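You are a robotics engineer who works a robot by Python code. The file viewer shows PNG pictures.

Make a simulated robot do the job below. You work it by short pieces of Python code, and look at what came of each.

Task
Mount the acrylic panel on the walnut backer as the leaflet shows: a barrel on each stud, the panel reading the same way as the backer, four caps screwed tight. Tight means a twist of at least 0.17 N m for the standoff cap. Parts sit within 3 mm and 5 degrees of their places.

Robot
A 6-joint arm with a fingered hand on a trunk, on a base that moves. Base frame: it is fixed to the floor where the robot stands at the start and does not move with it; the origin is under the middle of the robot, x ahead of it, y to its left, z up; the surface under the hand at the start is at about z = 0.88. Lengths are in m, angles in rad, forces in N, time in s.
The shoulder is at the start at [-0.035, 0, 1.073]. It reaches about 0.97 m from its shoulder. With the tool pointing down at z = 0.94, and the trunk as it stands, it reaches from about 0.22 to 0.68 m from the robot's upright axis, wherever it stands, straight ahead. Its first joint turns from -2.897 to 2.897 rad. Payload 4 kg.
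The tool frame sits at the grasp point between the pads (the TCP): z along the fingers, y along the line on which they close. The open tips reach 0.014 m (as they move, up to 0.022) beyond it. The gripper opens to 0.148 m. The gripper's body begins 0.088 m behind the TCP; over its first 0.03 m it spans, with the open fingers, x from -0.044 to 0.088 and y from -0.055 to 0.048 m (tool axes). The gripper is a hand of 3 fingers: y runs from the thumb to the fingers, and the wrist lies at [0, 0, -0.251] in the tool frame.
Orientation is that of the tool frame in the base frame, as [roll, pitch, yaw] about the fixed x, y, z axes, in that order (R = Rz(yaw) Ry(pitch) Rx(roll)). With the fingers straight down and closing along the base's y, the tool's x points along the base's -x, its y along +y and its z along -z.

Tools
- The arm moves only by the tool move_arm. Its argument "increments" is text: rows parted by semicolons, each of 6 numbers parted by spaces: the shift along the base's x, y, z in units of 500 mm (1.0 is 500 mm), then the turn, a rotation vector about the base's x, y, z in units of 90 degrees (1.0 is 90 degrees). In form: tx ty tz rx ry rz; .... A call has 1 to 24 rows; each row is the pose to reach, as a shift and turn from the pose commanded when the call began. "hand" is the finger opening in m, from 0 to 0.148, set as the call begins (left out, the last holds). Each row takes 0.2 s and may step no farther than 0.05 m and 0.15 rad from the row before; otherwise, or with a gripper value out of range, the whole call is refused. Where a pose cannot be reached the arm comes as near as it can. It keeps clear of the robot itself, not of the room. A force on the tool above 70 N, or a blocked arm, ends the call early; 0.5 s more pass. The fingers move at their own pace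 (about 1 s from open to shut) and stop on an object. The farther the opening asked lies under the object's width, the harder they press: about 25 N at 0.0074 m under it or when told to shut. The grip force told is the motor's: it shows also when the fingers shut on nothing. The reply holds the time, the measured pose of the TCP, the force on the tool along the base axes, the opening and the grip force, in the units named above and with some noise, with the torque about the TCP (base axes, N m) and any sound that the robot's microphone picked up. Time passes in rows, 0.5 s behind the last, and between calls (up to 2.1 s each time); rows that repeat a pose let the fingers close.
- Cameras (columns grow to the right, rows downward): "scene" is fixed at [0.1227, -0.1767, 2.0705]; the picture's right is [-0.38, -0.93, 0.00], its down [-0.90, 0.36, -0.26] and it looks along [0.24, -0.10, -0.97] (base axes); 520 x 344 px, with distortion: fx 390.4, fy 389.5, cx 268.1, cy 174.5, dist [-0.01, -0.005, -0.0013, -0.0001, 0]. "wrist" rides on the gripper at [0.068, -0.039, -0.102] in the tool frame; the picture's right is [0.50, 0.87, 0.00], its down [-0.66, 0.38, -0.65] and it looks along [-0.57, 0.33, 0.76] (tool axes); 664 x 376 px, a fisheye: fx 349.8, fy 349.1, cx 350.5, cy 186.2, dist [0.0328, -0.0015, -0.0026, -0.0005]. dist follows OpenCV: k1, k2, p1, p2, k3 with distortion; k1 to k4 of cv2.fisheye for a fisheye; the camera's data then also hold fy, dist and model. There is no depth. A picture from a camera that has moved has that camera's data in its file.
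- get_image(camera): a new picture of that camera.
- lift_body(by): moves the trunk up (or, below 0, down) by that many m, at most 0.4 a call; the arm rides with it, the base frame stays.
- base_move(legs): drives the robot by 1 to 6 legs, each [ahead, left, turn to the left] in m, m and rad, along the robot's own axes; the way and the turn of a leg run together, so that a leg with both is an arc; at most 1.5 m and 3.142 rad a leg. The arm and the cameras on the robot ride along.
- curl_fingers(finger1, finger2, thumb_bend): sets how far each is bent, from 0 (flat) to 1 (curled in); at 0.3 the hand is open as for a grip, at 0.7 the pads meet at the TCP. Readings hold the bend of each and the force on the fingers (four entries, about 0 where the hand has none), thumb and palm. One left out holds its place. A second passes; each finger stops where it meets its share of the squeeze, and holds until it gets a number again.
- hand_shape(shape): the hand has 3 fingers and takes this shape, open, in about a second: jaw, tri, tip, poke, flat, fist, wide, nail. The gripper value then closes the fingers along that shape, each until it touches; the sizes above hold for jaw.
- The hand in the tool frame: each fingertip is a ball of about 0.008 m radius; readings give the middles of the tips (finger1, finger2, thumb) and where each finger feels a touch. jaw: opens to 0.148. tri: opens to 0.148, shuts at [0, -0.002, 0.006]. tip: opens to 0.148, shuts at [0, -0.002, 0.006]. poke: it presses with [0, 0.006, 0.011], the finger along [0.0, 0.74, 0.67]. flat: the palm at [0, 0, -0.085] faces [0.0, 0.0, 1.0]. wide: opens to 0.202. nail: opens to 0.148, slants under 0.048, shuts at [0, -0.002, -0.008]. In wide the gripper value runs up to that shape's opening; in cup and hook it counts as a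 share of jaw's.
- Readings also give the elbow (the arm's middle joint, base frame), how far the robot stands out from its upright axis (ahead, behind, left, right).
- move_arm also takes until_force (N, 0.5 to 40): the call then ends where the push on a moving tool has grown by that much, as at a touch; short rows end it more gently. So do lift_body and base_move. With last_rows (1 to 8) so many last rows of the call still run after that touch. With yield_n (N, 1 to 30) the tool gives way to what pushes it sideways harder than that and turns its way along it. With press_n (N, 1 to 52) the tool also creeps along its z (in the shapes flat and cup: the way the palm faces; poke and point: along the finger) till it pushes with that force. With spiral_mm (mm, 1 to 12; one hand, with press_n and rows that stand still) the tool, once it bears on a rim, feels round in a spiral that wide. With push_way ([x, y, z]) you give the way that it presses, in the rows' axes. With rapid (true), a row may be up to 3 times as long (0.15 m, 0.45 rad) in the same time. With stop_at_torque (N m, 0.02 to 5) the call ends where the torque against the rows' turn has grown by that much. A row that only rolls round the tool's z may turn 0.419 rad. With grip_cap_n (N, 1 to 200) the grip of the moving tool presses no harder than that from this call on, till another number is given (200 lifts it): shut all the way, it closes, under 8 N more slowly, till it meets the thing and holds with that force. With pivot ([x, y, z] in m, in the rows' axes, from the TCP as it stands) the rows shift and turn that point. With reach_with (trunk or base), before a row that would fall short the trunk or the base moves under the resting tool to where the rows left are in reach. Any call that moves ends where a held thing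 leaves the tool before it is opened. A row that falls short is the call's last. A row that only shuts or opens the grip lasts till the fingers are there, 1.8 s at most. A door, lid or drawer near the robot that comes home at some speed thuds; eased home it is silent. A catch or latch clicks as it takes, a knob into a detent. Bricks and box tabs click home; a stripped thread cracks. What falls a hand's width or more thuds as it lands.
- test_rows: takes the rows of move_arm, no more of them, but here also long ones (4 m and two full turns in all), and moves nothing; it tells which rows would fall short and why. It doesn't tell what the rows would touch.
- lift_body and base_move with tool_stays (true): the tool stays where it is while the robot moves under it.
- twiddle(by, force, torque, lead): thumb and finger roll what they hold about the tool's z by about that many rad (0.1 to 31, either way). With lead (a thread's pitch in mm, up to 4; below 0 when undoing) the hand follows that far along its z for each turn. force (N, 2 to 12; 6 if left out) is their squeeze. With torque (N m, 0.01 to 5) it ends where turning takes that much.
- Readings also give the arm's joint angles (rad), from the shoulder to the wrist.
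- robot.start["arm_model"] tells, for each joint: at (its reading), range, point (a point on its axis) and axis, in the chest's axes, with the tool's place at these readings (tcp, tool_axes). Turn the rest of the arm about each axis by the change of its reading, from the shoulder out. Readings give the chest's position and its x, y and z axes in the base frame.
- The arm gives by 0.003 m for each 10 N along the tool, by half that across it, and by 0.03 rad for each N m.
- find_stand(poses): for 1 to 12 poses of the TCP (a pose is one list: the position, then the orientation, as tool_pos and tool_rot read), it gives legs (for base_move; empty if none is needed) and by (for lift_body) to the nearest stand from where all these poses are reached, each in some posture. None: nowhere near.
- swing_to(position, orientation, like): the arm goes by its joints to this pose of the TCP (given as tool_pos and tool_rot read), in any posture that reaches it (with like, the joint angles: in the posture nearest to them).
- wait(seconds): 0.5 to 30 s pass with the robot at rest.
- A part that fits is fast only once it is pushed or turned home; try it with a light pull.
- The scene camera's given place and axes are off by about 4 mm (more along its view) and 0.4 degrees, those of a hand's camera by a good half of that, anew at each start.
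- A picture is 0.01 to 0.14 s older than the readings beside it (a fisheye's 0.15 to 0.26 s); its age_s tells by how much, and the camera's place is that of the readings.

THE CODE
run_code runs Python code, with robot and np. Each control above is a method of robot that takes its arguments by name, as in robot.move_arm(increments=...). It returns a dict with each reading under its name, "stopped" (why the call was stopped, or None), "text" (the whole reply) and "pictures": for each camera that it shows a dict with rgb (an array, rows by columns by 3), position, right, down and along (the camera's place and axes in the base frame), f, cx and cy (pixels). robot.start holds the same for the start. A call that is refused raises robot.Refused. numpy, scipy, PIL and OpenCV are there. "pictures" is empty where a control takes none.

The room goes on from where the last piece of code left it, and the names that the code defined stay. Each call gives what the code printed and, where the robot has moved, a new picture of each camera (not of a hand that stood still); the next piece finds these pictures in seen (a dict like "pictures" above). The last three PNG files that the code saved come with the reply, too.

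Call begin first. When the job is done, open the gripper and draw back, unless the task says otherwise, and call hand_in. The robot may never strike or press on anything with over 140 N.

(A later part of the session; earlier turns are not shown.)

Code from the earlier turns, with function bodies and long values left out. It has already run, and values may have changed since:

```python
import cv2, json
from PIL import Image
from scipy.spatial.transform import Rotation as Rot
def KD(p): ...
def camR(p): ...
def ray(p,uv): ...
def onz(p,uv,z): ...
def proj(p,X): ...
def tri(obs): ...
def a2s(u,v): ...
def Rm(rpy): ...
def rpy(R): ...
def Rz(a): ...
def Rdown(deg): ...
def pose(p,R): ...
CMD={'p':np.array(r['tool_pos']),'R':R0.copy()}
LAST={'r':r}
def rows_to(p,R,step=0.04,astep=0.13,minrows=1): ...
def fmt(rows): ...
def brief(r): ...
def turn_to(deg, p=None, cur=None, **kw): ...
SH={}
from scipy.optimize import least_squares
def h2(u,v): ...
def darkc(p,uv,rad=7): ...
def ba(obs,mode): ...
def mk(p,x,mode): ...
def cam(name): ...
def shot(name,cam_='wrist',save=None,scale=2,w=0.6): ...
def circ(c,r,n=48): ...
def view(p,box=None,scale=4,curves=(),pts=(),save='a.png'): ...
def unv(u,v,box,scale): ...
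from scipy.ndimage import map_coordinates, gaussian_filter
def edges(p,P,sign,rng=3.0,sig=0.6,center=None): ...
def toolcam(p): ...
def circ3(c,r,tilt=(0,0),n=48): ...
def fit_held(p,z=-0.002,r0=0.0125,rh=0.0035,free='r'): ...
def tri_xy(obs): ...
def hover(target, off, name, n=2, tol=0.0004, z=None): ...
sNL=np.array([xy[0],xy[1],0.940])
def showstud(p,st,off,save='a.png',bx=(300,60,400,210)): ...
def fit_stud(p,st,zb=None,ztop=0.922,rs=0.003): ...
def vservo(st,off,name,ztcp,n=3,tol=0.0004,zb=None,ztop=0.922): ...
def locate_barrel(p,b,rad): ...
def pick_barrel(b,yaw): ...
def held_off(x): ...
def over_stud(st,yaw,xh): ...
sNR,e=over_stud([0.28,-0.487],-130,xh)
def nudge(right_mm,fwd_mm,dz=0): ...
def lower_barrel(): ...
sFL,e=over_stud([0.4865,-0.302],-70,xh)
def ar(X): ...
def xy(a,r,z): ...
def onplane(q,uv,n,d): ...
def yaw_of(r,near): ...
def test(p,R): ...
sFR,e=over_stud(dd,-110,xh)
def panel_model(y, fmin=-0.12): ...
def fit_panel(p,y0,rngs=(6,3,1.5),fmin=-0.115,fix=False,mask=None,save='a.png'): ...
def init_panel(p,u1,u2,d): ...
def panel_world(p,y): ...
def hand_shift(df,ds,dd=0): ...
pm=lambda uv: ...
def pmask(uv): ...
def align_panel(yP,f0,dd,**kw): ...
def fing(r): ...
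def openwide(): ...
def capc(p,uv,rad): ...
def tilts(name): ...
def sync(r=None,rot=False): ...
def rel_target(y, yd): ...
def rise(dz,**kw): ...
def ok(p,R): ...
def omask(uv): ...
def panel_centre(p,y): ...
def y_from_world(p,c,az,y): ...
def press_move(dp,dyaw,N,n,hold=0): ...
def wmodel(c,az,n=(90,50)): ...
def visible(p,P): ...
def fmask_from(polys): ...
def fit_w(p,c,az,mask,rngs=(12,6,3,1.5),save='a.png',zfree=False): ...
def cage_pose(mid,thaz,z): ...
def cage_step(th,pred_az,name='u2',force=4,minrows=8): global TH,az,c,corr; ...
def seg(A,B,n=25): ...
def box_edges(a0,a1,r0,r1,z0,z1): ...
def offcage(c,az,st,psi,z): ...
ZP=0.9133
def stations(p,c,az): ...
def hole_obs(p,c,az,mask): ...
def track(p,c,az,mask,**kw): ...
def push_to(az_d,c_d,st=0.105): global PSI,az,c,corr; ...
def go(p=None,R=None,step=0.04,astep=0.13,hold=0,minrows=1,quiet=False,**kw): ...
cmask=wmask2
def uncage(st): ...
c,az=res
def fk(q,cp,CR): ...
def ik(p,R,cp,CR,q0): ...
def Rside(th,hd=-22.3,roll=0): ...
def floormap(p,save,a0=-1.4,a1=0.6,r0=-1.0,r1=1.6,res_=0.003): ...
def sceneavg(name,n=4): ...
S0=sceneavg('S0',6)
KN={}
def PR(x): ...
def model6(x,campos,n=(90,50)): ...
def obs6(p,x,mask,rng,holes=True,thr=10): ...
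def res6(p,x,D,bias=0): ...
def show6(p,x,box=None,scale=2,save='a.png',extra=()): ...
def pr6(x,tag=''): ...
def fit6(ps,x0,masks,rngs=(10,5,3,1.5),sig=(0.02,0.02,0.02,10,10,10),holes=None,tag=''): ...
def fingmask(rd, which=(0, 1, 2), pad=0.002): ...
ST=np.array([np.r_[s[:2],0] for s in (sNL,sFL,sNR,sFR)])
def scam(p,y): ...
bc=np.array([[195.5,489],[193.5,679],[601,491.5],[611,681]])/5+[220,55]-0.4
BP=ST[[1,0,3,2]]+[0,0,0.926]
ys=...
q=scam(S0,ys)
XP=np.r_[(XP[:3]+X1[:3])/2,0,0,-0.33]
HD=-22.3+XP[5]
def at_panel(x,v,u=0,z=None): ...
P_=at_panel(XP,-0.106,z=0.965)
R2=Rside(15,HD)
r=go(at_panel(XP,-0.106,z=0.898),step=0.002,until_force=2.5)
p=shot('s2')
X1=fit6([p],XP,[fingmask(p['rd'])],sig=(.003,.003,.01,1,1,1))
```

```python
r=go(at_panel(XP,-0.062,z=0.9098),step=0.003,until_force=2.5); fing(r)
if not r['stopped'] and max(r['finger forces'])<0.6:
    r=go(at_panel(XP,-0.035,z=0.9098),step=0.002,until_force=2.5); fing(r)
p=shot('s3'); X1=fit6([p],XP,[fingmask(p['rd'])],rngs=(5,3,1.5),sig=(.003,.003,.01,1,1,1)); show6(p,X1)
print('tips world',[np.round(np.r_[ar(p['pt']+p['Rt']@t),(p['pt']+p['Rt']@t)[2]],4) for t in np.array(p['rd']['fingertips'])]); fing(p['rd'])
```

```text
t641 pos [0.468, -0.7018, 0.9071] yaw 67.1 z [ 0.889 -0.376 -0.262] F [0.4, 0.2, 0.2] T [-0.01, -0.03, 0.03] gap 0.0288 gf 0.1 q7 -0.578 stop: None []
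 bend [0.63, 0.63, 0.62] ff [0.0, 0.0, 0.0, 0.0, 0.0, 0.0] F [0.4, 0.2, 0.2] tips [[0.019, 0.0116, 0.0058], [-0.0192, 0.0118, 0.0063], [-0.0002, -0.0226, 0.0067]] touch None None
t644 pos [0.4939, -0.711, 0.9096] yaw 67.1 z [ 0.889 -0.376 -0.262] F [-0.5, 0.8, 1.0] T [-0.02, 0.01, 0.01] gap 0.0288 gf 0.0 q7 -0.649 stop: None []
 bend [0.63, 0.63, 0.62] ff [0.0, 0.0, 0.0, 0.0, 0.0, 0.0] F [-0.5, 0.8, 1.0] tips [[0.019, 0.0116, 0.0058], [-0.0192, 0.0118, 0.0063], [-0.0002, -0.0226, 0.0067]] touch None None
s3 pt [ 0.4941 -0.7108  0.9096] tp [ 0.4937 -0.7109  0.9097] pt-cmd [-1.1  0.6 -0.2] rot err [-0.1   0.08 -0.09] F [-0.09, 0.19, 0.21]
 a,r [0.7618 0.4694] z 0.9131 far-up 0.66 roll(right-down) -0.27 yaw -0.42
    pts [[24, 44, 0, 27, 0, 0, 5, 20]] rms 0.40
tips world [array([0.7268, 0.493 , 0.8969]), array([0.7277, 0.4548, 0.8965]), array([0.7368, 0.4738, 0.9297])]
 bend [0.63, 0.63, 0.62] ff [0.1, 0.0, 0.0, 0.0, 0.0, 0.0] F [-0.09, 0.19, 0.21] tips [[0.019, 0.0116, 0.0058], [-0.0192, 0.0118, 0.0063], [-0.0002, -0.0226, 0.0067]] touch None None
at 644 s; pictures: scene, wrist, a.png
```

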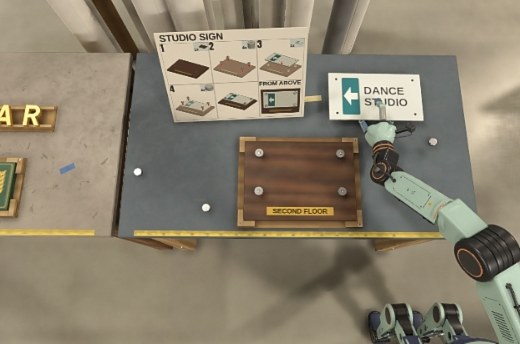

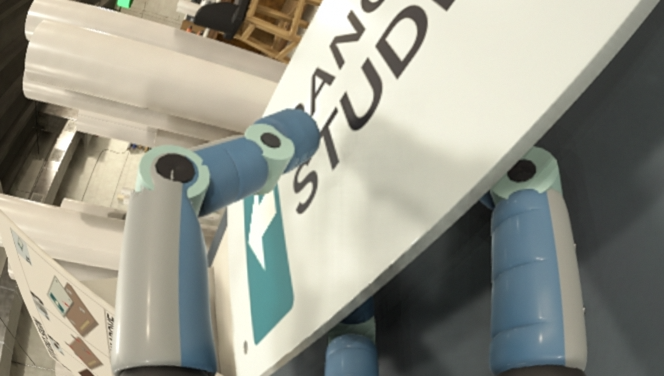

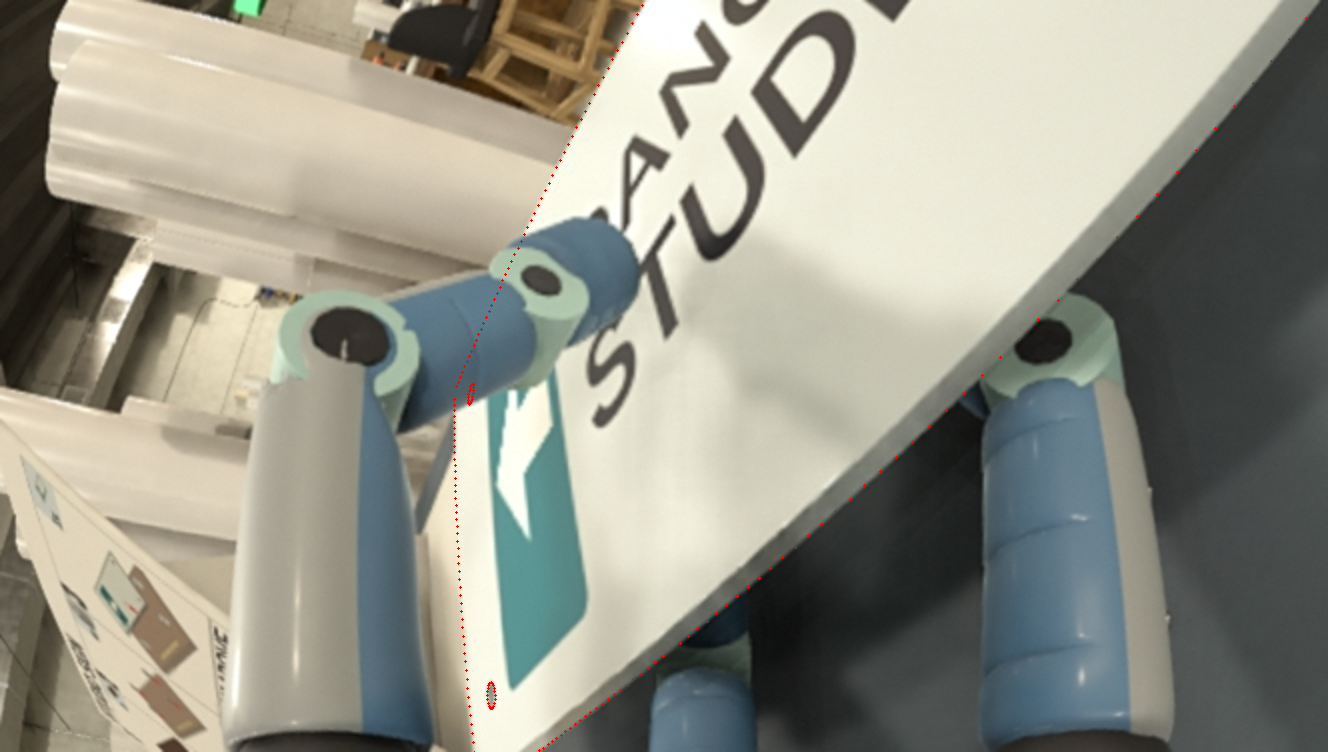

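```python
r=go(hand=0.0,grip_cap_n=7,hold=8); fing(r)
p=shot('g1'); X1=fit6([p],XP,[fingmask(p['rd'])],rngs=(8,5,3,1.5),sig=(.003,.003,.01,3,1,1)); show6(p,X1); fing(p['rd'])
```

```text
t647 pos [0.494, -0.711, 0.9092] yaw 67.3 z [ 0.891 -0.373 -0.258] F [-0.15, -0.03, -0.12] T [-0.02, -0.03, 0.06] gap 0.0079 gf 6.8 q7 -0.646 stop: None []
 bend [0.7, 0.7, 0.67] ff [6.6, 5.5, 0.0, 0.0, 6.6, 0.1] F [-0.15, -0.03, -0.12] tips [[0.0059, 0.0055, 0.0061], [-0.007, 0.0066, 0.0053], [-0.0005, -0.012, 0.0053]] touch [[0.0038, 0.0015, 0.0036], [-0.0047, 0.0023, 0.0037], [-0.001, -0.0074, 0.0065]] None
g1 pt [ 0.4938 -0.7105  0.9088] tp [ 0.494  -0.711   0.9092] pt-cmd [-1.4  0.9 -1. ] rot err [-0.07  0.05 -0.13] F [0.21, -0.39, -0.29]
 a,r [0.7618 0.4689] z 0.9137 far-up -0.13 roll(right-down) 0.04 yaw -0.96
    pts [[28, 46, 0, 9, 0, 0, 0, 20]] rms 0.18
 bend [0.7, 0.7, 0.67] ff [6.6, 5.5, 0.1, 0.0, 6.7, 0.0] F [0.21, -0.39, -0.29] tips [[0.0059, 0.0055, 0.0061], [-0.007, 0.0066, 0.0053], [-0.0005, -0.012, 0.0053]] touch [[0.0041, 0.0011, 0.0042], [-0.0048, 0.0029, 0.0045], [-0.0001, -0.0071, 0.007]] None
at 648 s; pictures: scene, wrist, a.png
```

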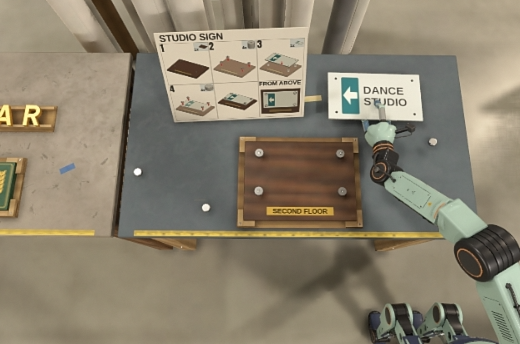

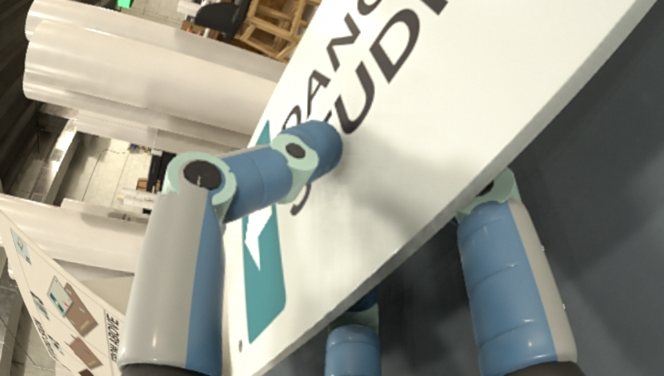

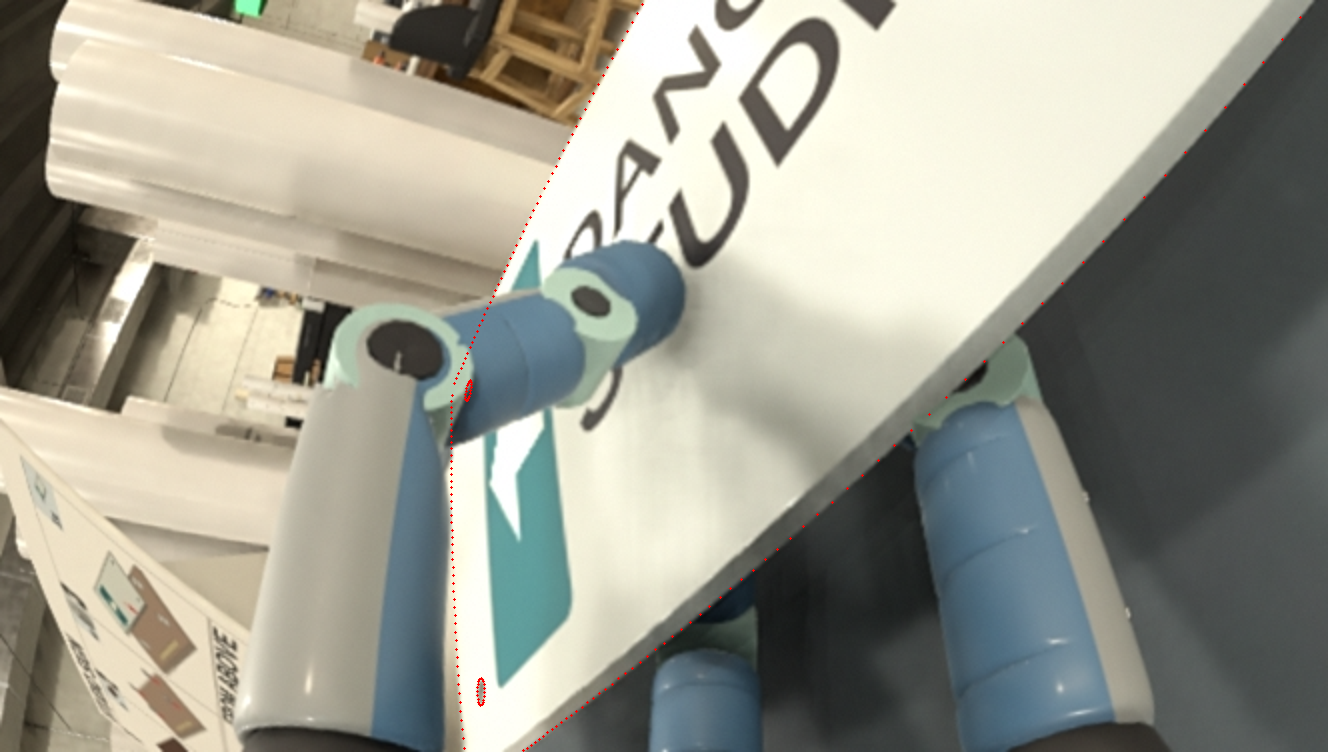

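```python
P0=CMD['p'].copy()
r=go(P0+[0,0,0.008],Rside(12,HD),step=0.002,hand=0.0,grip_cap_n=15,hold=2); fing(r)
r=go(P0+[0,0,0.018],Rside(7,HD),step=0.002,hand=0.0,grip_cap_n=40,hold=4); fing(r)
p=shot('g2'); x0=X1+[0,0,0.012,-9,0,0]; X2=fit6([p],x0,[fingmask(p['rd'])],rngs=(25,12,5,3,1.5),sig=(.005,.003,.01,5,2,2)); show6(p,X2); fing(p['rd'])
```

```text
t649 pos [0.4931, -0.7116, 0.9144] yaw 67.2 z [ 0.901 -0.38  -0.209] F [-0.24, 0.39, -2.05] T [0.01, 0.02, 0.02] gap 0.0077 gf 15.2 q7 -0.592 stop: None []
 bend [0.71, 0.71, 0.67] ff [14.4, 13.5, 0.1, 0.0, 12.5, 0.0] F [-0.24, 0.39, -2.05] tips [[0.0048, 0.0047, 0.0048], [-0.0058, 0.005, 0.0043], [-0.0005, -0.012, 0.0053]] touch [[0.0036, 0.0026, 0.005], [-0.0033, 0.0022, 0.0038], [0.0001, -0.0063, 0.0058]] None
t651 pos [0.4949, -0.7123, 0.9272] yaw 67.2 z [ 0.915 -0.384 -0.121] F [0.05, 0.22, -3.33] T [0.07, 0.12, 0.0] gap 0.008 gf 25.0 q7 -0.531 stop: None []
 bend [0.71, 0.71, 0.67] ff [0.1, 0.1, 0.0, 0.1, 20.7, 0.0] F [0.05, 0.22, -3.33] tips [[0.0048, 0.0047, 0.0048], [-0.0058, 0.004, 0.0034], [-0.0001, -0.01, 0.0055]] touch [None, None, [-0.0004, -0.0071, 0.0047]] None
g2 pt [ 0.495  -0.7117  0.9271] tp [ 0.4949 -0.7123  0.9272] pt-cmd [-0.3 -0.3 -0.7] rot err [-0.07  0.09 -0.18] F [0.15, -0.17, -3.73]
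 a,r [0.7939 0.3624] z 0.9038 far-up -10.64 roll(right-down) -1.11 yaw -3.71
    pts [[35, 34, 6, 23, 9, 0, 9, 4]] rms 1.46
 bend [0.71, 0.71, 0.67] ff [0.0, 0.1, 0.1, 0.1, 20.7, 0.0] F [0.15, -0.17, -3.73] tips [[0.0048, 0.0047, 0.0048], [-0.0058, 0.004, 0.0034], [-0.0001, -0.01, 0.0055]] touch [None, None, [0.0001, -0.0074, 0.0042]] None
at 652 s; pictures: scene, wrist, a.png
```

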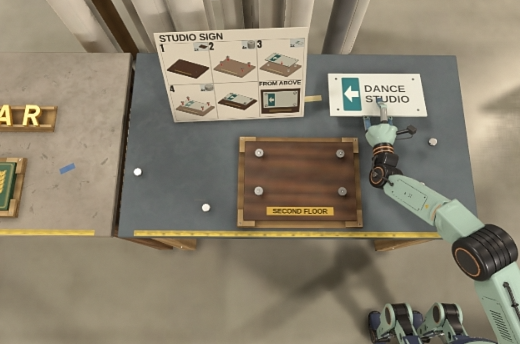

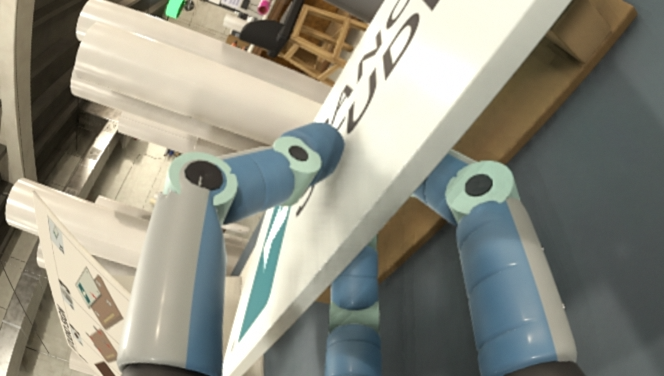

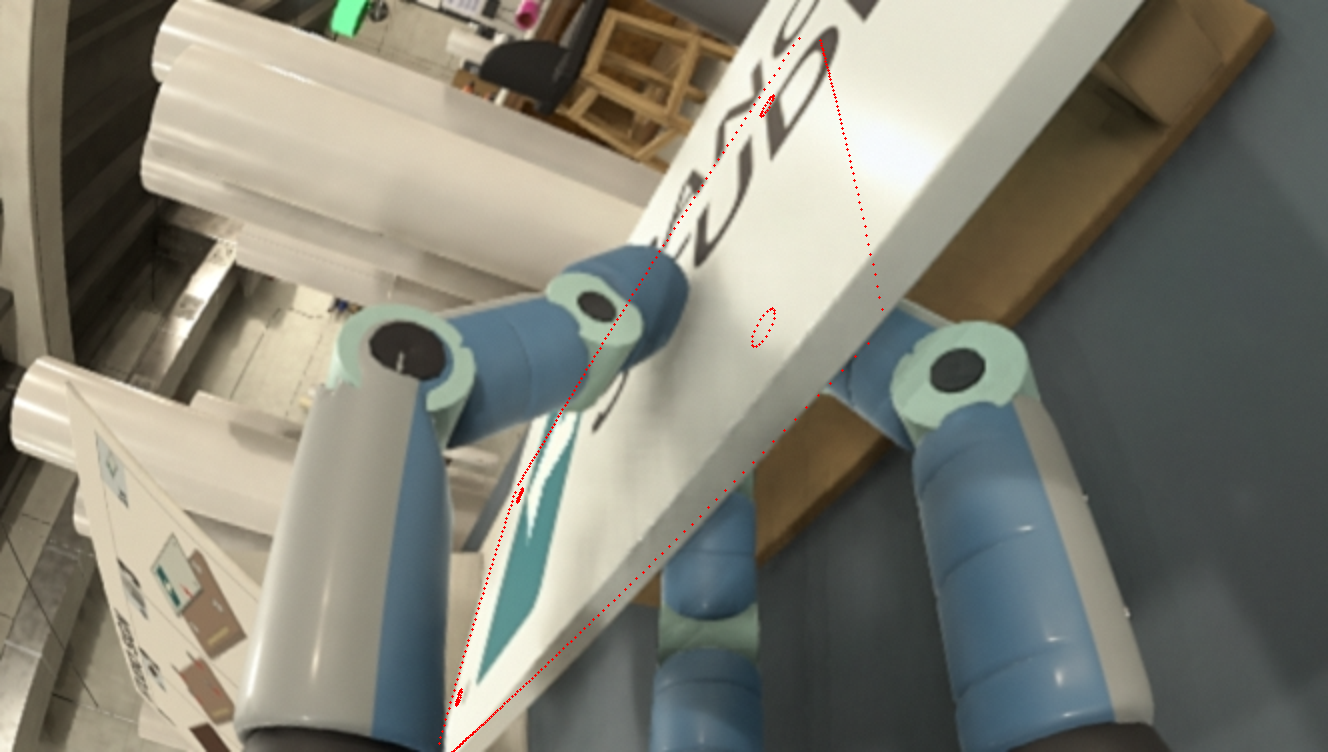

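```python
pu=cam('u1'); xu=fit6([pu],np.r_[c,0,0,az-247.7],[cmask],rngs=(3,1.5,1.5),sig=(.01,.01,.003,1,1,1))
rs=0.00025; uu,vv=np.meshgrid(np.arange(-0.16,0.16,rs),np.arange(0.09,-0.09,-rs))
def unwarp(p,x):
    R=PR(x); P=x[:3]+uu[...,None]*R[:,0]+vv[...,None]*R[:,1]
    uv=proj(p,P.reshape(-1,3)).reshape(uu.shape+(2,)).astype(np.float32)
    return cv2.remap(p['rgb'],uv[...,0],uv[...,1],cv2.INTER_CUBIC),uv
TX,uvT=unwarp(pu,xu)
red=gaussian_filter(TX[...,0].astype(float),1.0); inside=(np.abs(uu)<0.118)&(np.abs(vv)<0.074)&(uvT[...,1]>3)&cmask(uvT.reshape(-1,2)).reshape(uu.shape).astype(bool)
print(np.percentile(red[inside],[2,5,10,20,50,90]))
B=((red<168)&inside).astype(np.uint8); cs,_=cv2.findContours(B,cv2.RETR_LIST,cv2.CHAIN_APPROX_NONE)
gy,gx=np.gradient(gaussian_filter(red,1.5)); TP=[];TN=[]
from scipy.ndimage import binary_erosion
ins2=binary_erosion(inside,iterations=4)
for cc in cs:
    if len(cc)<40: continue
    for (i,j) in cc[::8,0]:
        if not ins2[j,i]: continue
        n=np.array([gx[j,i],gy[j,i]]); n/=np.linalg.norm(n); ss=np.arange(-6,6.01,0.1)
        v=map_coordinates(red,[j+n[1]*ss,i+n[0]*ss],order=3); s=ss[np.gradient(v).argmax()]
        if abs(s)>3: continue
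        TP.append([-0.16+(i+n[0]*s)*rs,0.09-(j+n[1]*s)*rs,0]); TN.append([n[0],-n[1],0])
TP=np.array(TP);TN=np.array(TN); print(len(TP))
im=TX.copy()
for P in TP: cv2.circle(im,(int((P[0]+0.16)/rs),int((0.09-P[1])/rs)),1,(255,0,0),-1)
Image.fromarray(im).save('tx.png'); view(cam('g2'),(200,0,664,376),3,save='b.png');
```

```text
a,r [0.7606 0.4739] z 0.9130 far-up 0.20 roll(right-down) -0.18 yaw -0.36
    pts [[90, 34, 25, 27, 20, 0, 20, 0]] rms 0.15
[ 78.0881  80.2231  87.3106  96.7985 242.4512 254.9611]
903
at 652 s; pictures: tx.png, b.png
```

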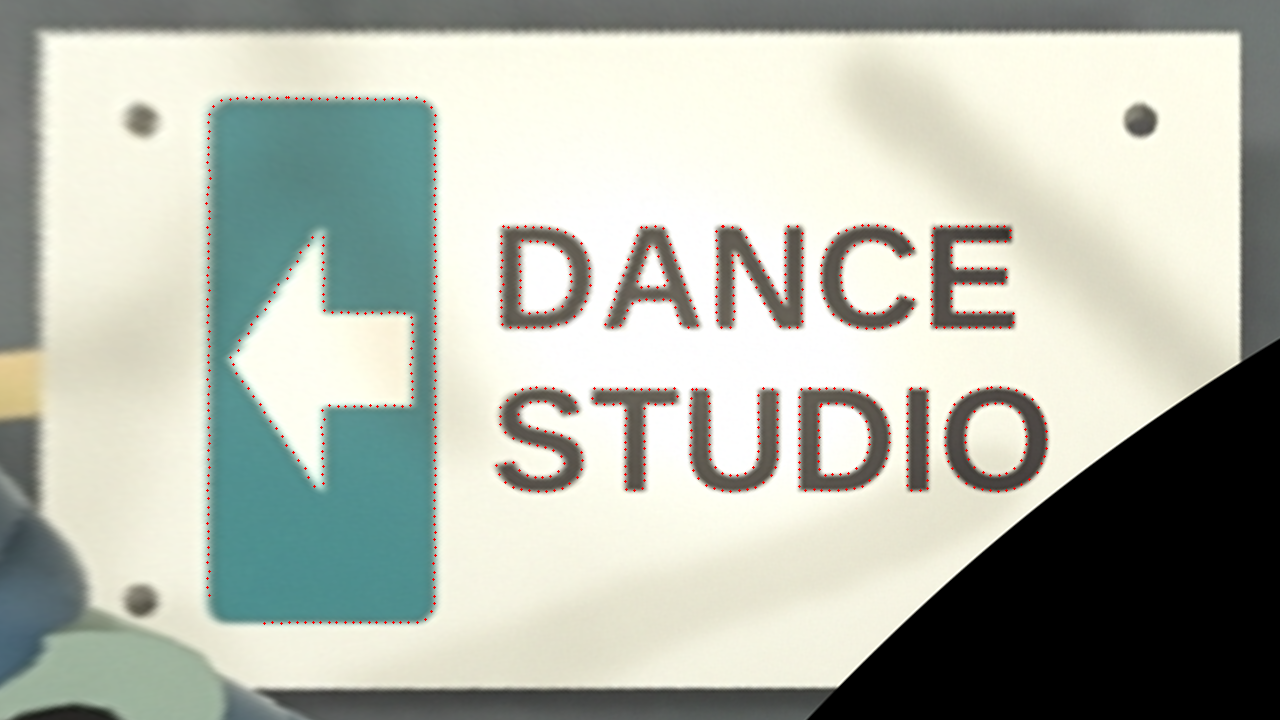

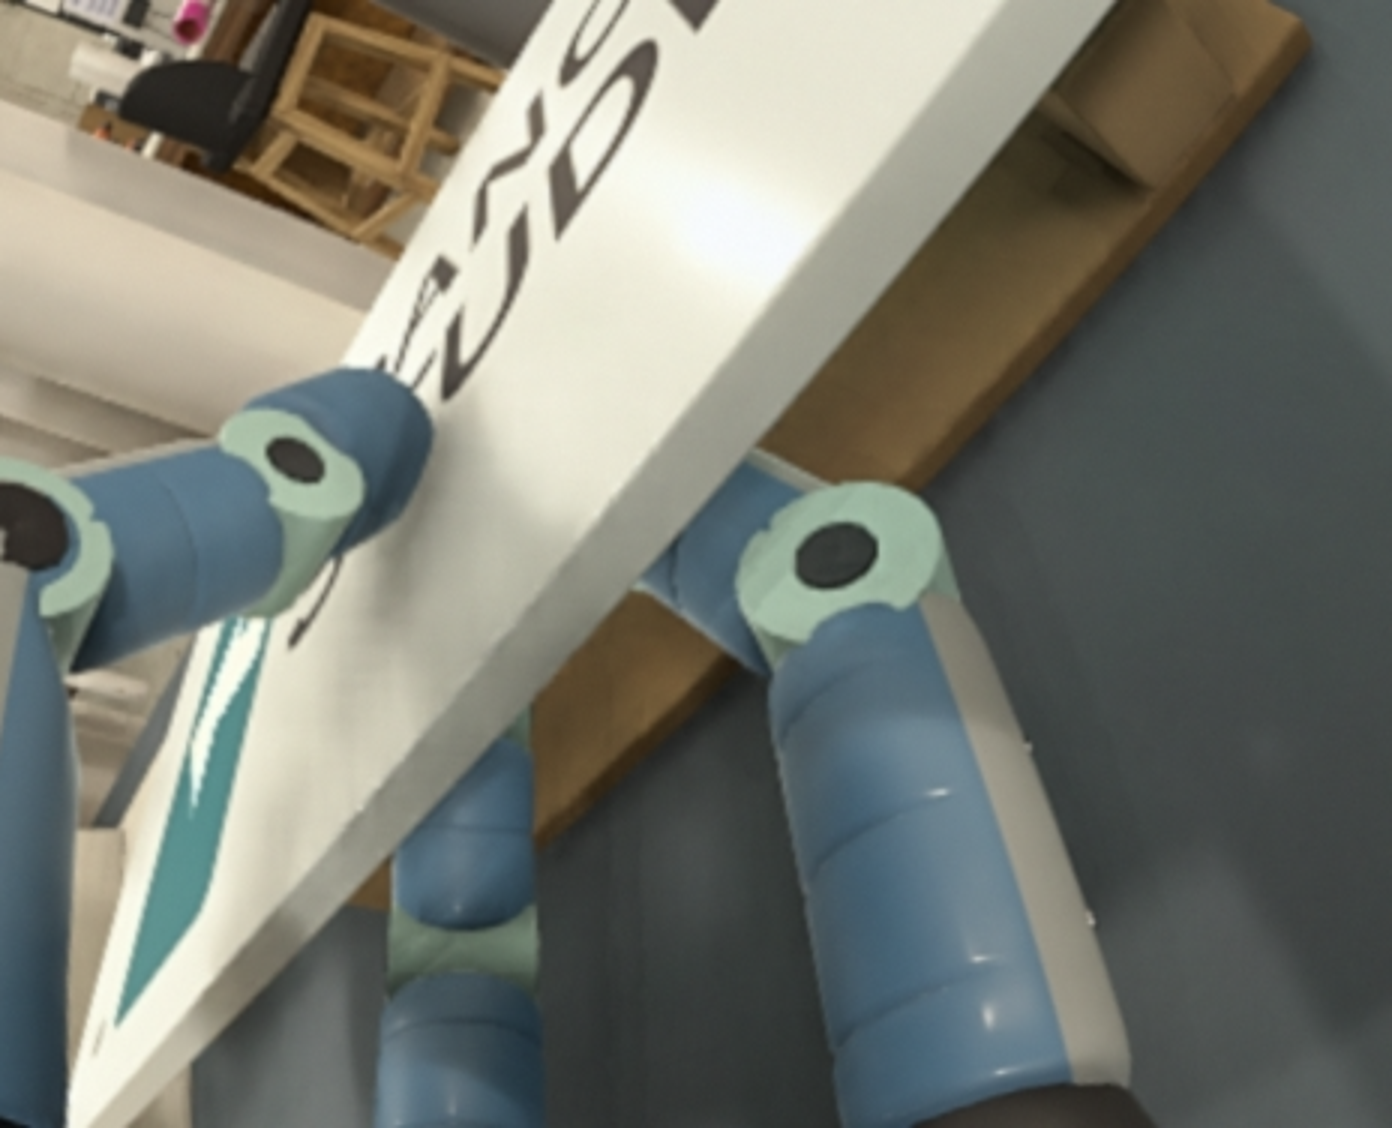

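```python
def tex2(P): P=np.array(P,float); return np.c_[-0.16+P[:,0]*rs,0.09-P[:,1]*rs,np.zeros(len(P))]
Lg=np.linspace(-0.146,0.146,147); Wg=np.linspace(-0.078,0.078,60); o_=np.ones(147); ow=np.ones(60)
# extra lines: (points, outward direction in the panel frame, sign of the brightness step outward, weight)
LINES=[(np.c_[Lg,-0.08195*o_,-0.006*o_],[0,0,-1],-1,1.0),(np.c_[Lg,0.08195*o_,0*o_],[0,1,0],-1,1.0),(np.c_[-0.15*ow,Wg,0*ow],[-1,0,0],-1,0.5),(np.c_[Lg,-0.08195*o_,0*o_],[0,-1,0],-1,0.5)]
def obsT(p,x,mask,rng):
    R=PR(x); T=lambda P:x[:3]+P@R.T; out=[]
    g=gaussian_filter(p['rgb'][...,0].astype(float),0.5)
    sets=[(TP,np.cross(TN,[0,0,1]),TN,1,1.0,20)]+[(P,np.tile(P[1]-P[0],(len(P),1))/np.linalg.norm(P[1]-P[0]),np.tile(o,(len(P),1)),s,w,5) for P,o,s,w in LINES]
    for P,Tn,N,s,w,thr in sets:
        uv=proj(p,T(P)); t=proj(p,T(P+0.0002*Tn))-uv; n=np.c_[t[:,1],-t[:,0]]; n/=np.linalg.norm(n,axis=1)[:,None]
        n*=np.sign(((proj(p,T(P+0.0002*N))-uv)*n).sum(1))[:,None]
        ss=np.arange(-rng,rng+.01,0.1); Q=uv[:,None]+n[:,None]*ss[None,:,None]
        v=map_coordinates(g,[Q[...,1],Q[...,0]],order=3,mode='nearest'); d=s*np.gradient(v,axis=1)*10; i=d.argmax(1)
        e=uv+n*ss[i][:,None]; good=(uv[:,0]>3)&(uv[:,0]<660)&(uv[:,1]>3)&(uv[:,1]<372)&(d.max(1)>thr)&(i>0)&(i<len(ss)-1)&mask(e)&((T(P)-p['position'])@p['along']>0)
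        out.append((P[good],e[good],n[good],w))
    return out
def resT(p,x,D):
    R=PR(x); return np.concatenate([((proj(p,x[:3]+P@R.T)-e)*n).sum(1)*w for P,e,n,w in D if len(P)])
def fitT(p,x0,mask=None,rngs=(4,3,2,1.5,1.5),tag='',save='a.png'):
    x=np.array(x0,float); mask=mask or fingmask(p['rd'],(2,),0.001)
    for rng in rngs:
        D=obsT(p,x,mask,rng); so=least_squares(lambda x:resT(p,x,D),x,loss='cauchy',f_scale=0.4,x_scale=[1e-3]*3+[.3]*3); x=so.x
    pr6(x,tag); print('    pts',[len(d[0]) for d in D],'med %.2f'%np.median(np.abs(so.fun)))
    if save: show6(p,x,None,2,save,[x[:3]+TP@PR(x).T])
    return x
for nm in('k28','s1','s2','s3'):
    p=cam(nm); fitT(p,XP,fingmask(p['rd'],(2,) if nm=='s3' else (0,1,2)),tag=nm,save=None)
p=cam('g2')
A=tex2([(799,490),(908,490),(212,619),(433,619),(716,327),(803,327),(140,600)]); Bv=np.array([(557,240),(697,30),(117,1025),(203,912),(473,247),(545,137),(100,1040)])/3+[200,0]-1/3
x=least_squares(lambda x:np.r_[(proj(p,x[:3]+A@PR(x).T)-Bv).ravel()],XP+[0,0,0.012,-9,0,0],x_scale=[1e-3]*3+[.3]*3).x; pr6(x,'pnp')
X2=fitT(p,x,tag='g2')
```

```text
k28 a,r [0.7609 0.4745] z 0.9127 far-up 0.36 roll(right-down) -0.09 yaw -0.45
    pts [541, 96, 129, 19, 100] med 0.10
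s1 a,r [0.7607 0.4737] z 0.9134 far-up 0.22 roll(right-down) -0.09 yaw -0.35
    pts [599, 64, 56, 49, 63] med 0.10
s2 a,r [0.7593 0.4734] z 0.9138 far-up 0.23 roll(right-down) -0.06 yaw -0.37
    pts [376, 100, 54, 18, 90] med 0.20
s3 a,r [0.7608 0.4741] z 0.9142 far-up 0.25 roll(right-down) -0.11 yaw -0.32
    pts [516, 99, 41, 31, 93] med 0.20
pnp a,r [0.7602 0.4728] z 0.9285 far-up -9.88 roll(right-down) -1.97 yaw -0.86
g2 a,r [0.7608 0.4726] z 0.9286 far-up -9.69 roll(right-down) -1.70 yaw -0.79
    pts [484, 92, 48, 40, 43] med 0.20
at 652 s; pictures: a.png
```

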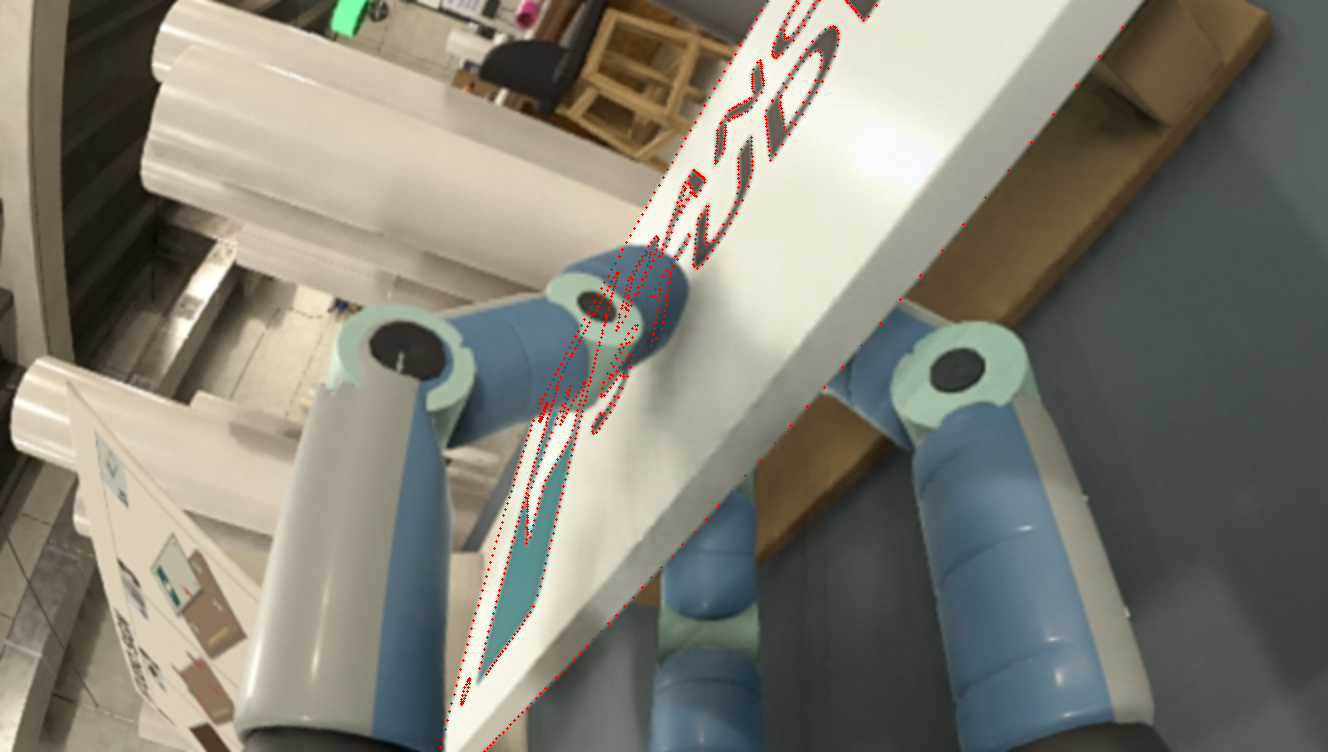

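```python
def rel(p,x): return p['Rt'].T@(x[:3]-p['pt']),p['Rt'].T@PR(x)
def absx(pt,Rt,Hh):
    return np.r_[pt+Rt@Hh[0],np.degrees(Rot.from_matrix(Rz(np.radians(247.7)).T@Rt@Hh[1]).as_rotvec())]
HH=[rel(cam('g2'),X2)]
RN=np.array([[1,0,0],[0,0,-1],[0,1,0.]])
def look(nm,save='a.png',w=0.6,wide=True):
    p=shot(nm,w=w); x0=absx(p['pt'],p['Rt'],HH[0]); m=fingmask(p['rd'],(2,),0.001)
    if wide:   # search the droop about the pinch first
        best=None
        for d in np.arange(-8,8.1,0.5):
            Rr=Rot.from_rotvec([np.radians(d),0,0]).as_matrix(); o=np.array([0,-0.003,0.005]); Hh=(o+Rr@(HH[0][0]-o),Rr@HH[0][1]); x=absx(p['pt'],p['Rt'],Hh)
            D=obsT(p,x,m,3); s=len(D[0][0])/5+len(D[1][0])+len(D[2][0])
            if best is None or s>best[0]: best=(s,x,d)
        x0=best[1]
    x=fitT(p,x0,m,rngs=(5,3,2,1.5,1.5),tag=nm,save=save); HH[0]=rel(p,x)
    print('    in hand',np.round(HH[0][0]*1000,1),np.round(np.degrees(Rot.from_matrix(RN.T@HH[0][1]).as_rotvec()),2),'ff',p['rd']['finger forces'],'gap',p['rd']['finger_gap'],'T',p['rd']['wrist_torque'])
    return x
print('    in hand',np.round(HH[0][0]*1000,1),np.round(np.degrees(Rot.from_matrix(RN.T@HH[0][1]).as_rotvec()),2))
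r=go(CMD['p']+[0,0,0.012],Rside(4,HD),step=0.002); fing(r)
X=look('g3'); X=look('g4',w=3)
```

```text
in hand [-2.4 -5.8 34.8] [-2.63 -1.62 -0.37]
t654 pos [0.4925, -0.7123, 0.941] yaw 67.4 z [ 0.92  -0.384 -0.074] F [0.3, -0.2, -4.4] T [0.06, 0.16, -0.04] gap 0.0079 gf 24.7 q7 -0.504 stop: None []
 bend [0.71, 0.71, 0.67] ff [0.0, 0.0, 0.0, 0.0, 20.7, 0.1] F [0.3, -0.2, -4.4] tips [[0.0048, 0.0047, 0.0048], [-0.0058, 0.004, 0.0034], [-0.0001, -0.01, 0.0055]] touch [None, None, [-0.0001, -0.0074, 0.0032]] None
g3 pt [ 0.4936 -0.7126  0.9397] tp [ 0.493  -0.7123  0.9405] pt-cmd [-1.7 -1.2 -0.1] rot err [ 0.23 -0.14 -0.15] F [0.07, 0.0, -3.71]
g3 a,r [0.7598 0.4739] z 0.9428 far-up -6.95 roll(right-down) -1.62 yaw -0.70
    pts [483, 73, 48, 53, 42] med 0.20
    in hand [-2.4 -5.5 34.9] [-2.98 -1.91 -0.31] ff [0.0, 0.0, 0.1, 0.1, 20.8, 0.1] gap 0.0079 T [0.06, 0.14, 0.0]
g4 pt [ 0.4936 -0.7125  0.9397] tp [ 0.493  -0.7122  0.9405] pt-cmd [-1.7 -1.1 -0.1] rot err [ 0.18 -0.12 -0.14] F [0.09, 0.05, -3.38]
g4 a,r [0.7598 0.4738] z 0.9428 far-up -6.88 roll(right-down) -1.92 yaw -0.71
    pts [483, 70, 47, 54, 41] med 0.20
    in hand [-2.4 -5.5 34.9] [-2.91 -2.15 -0.33] ff [0.1, 0.0, 0.0, 0.0, 20.7, 0.0] gap 0.0079 T [0.02, 0.13, 0.0]
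at 657 s; pictures: scene, wrist, a.png
```

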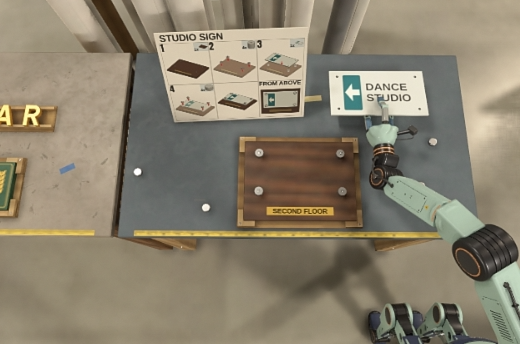

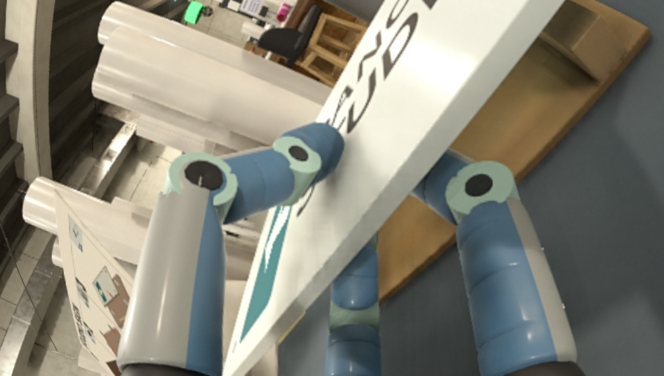

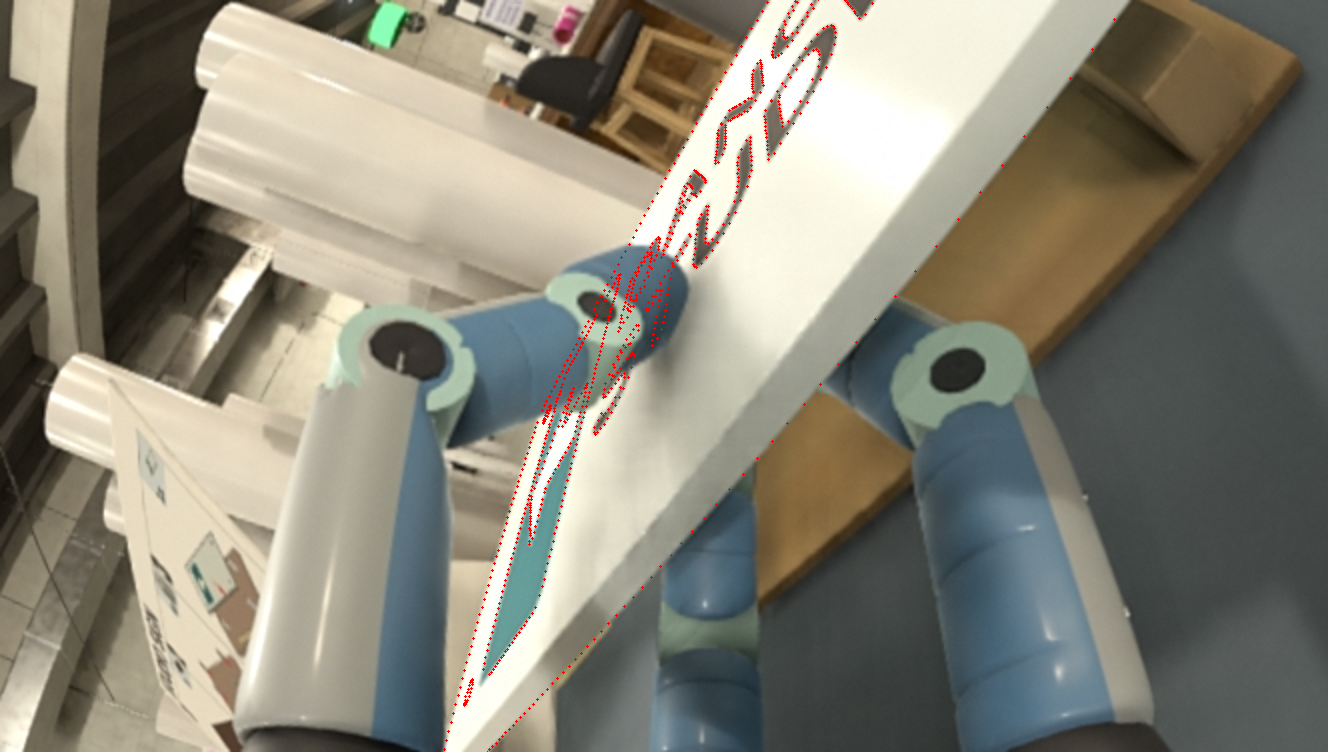

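```python
R2=Rside(2,HD)
a0,r0=ar(CMD['p'])
go(xy(a0-0.02,r0,1.02),R2,step=0.008)
go(xy(0.47,0.40,1.04),R2,step=0.015)
X=look('c1')
p=cam('c1'); view(p,None,2,[circ3(s+[0,0,0.926],0.0125) for s in ST]+[circ3(s+[0,0,0.941],0.003) for s in ST],save='b.png');
```

```text
t660 pos [0.4743, -0.7056, 1.0189] yaw 67.5 z [ 0.923 -0.382 -0.039] F [0.6, -0.1, -3.6] T [0.02, 0.12, 0.02] gap 0.0079 gf 24.7 q7 -0.527 stop: None []
t664 pos [0.2839, -0.5452, 1.0381] yaw 67.5 z [ 0.923 -0.382 -0.039] F [1.4, 0.0, -3.5] T [0.0, 0.14, -0.01] gap 0.0079 gf 25.4 q7 -0.482 stop: None []
c1 pt [ 0.2847 -0.5459  1.0397] tp [ 0.2851 -0.5455  1.0397] pt-cmd [-1.3  1.1 -0.3] rot err [0.1  0.18 0.1 ] F [0.02, 0.09, -3.22]
c1 a,r [0.5035 0.3973] z 1.0435 far-up -5.56 roll(right-down) -2.86 yaw -0.33
    pts [482, 79, 50, 46, 25] med 0.20
    in hand [-2.5 -5.2 34.8] [-3.36 -2.89 -0.15] ff [0.0, 0.1, 0.0, 0.1, 20.8, 0.0] gap 0.0079 T [0.05, 0.13, -0.01]
at 664 s; pictures: scene, wrist, a.png, b.png
```

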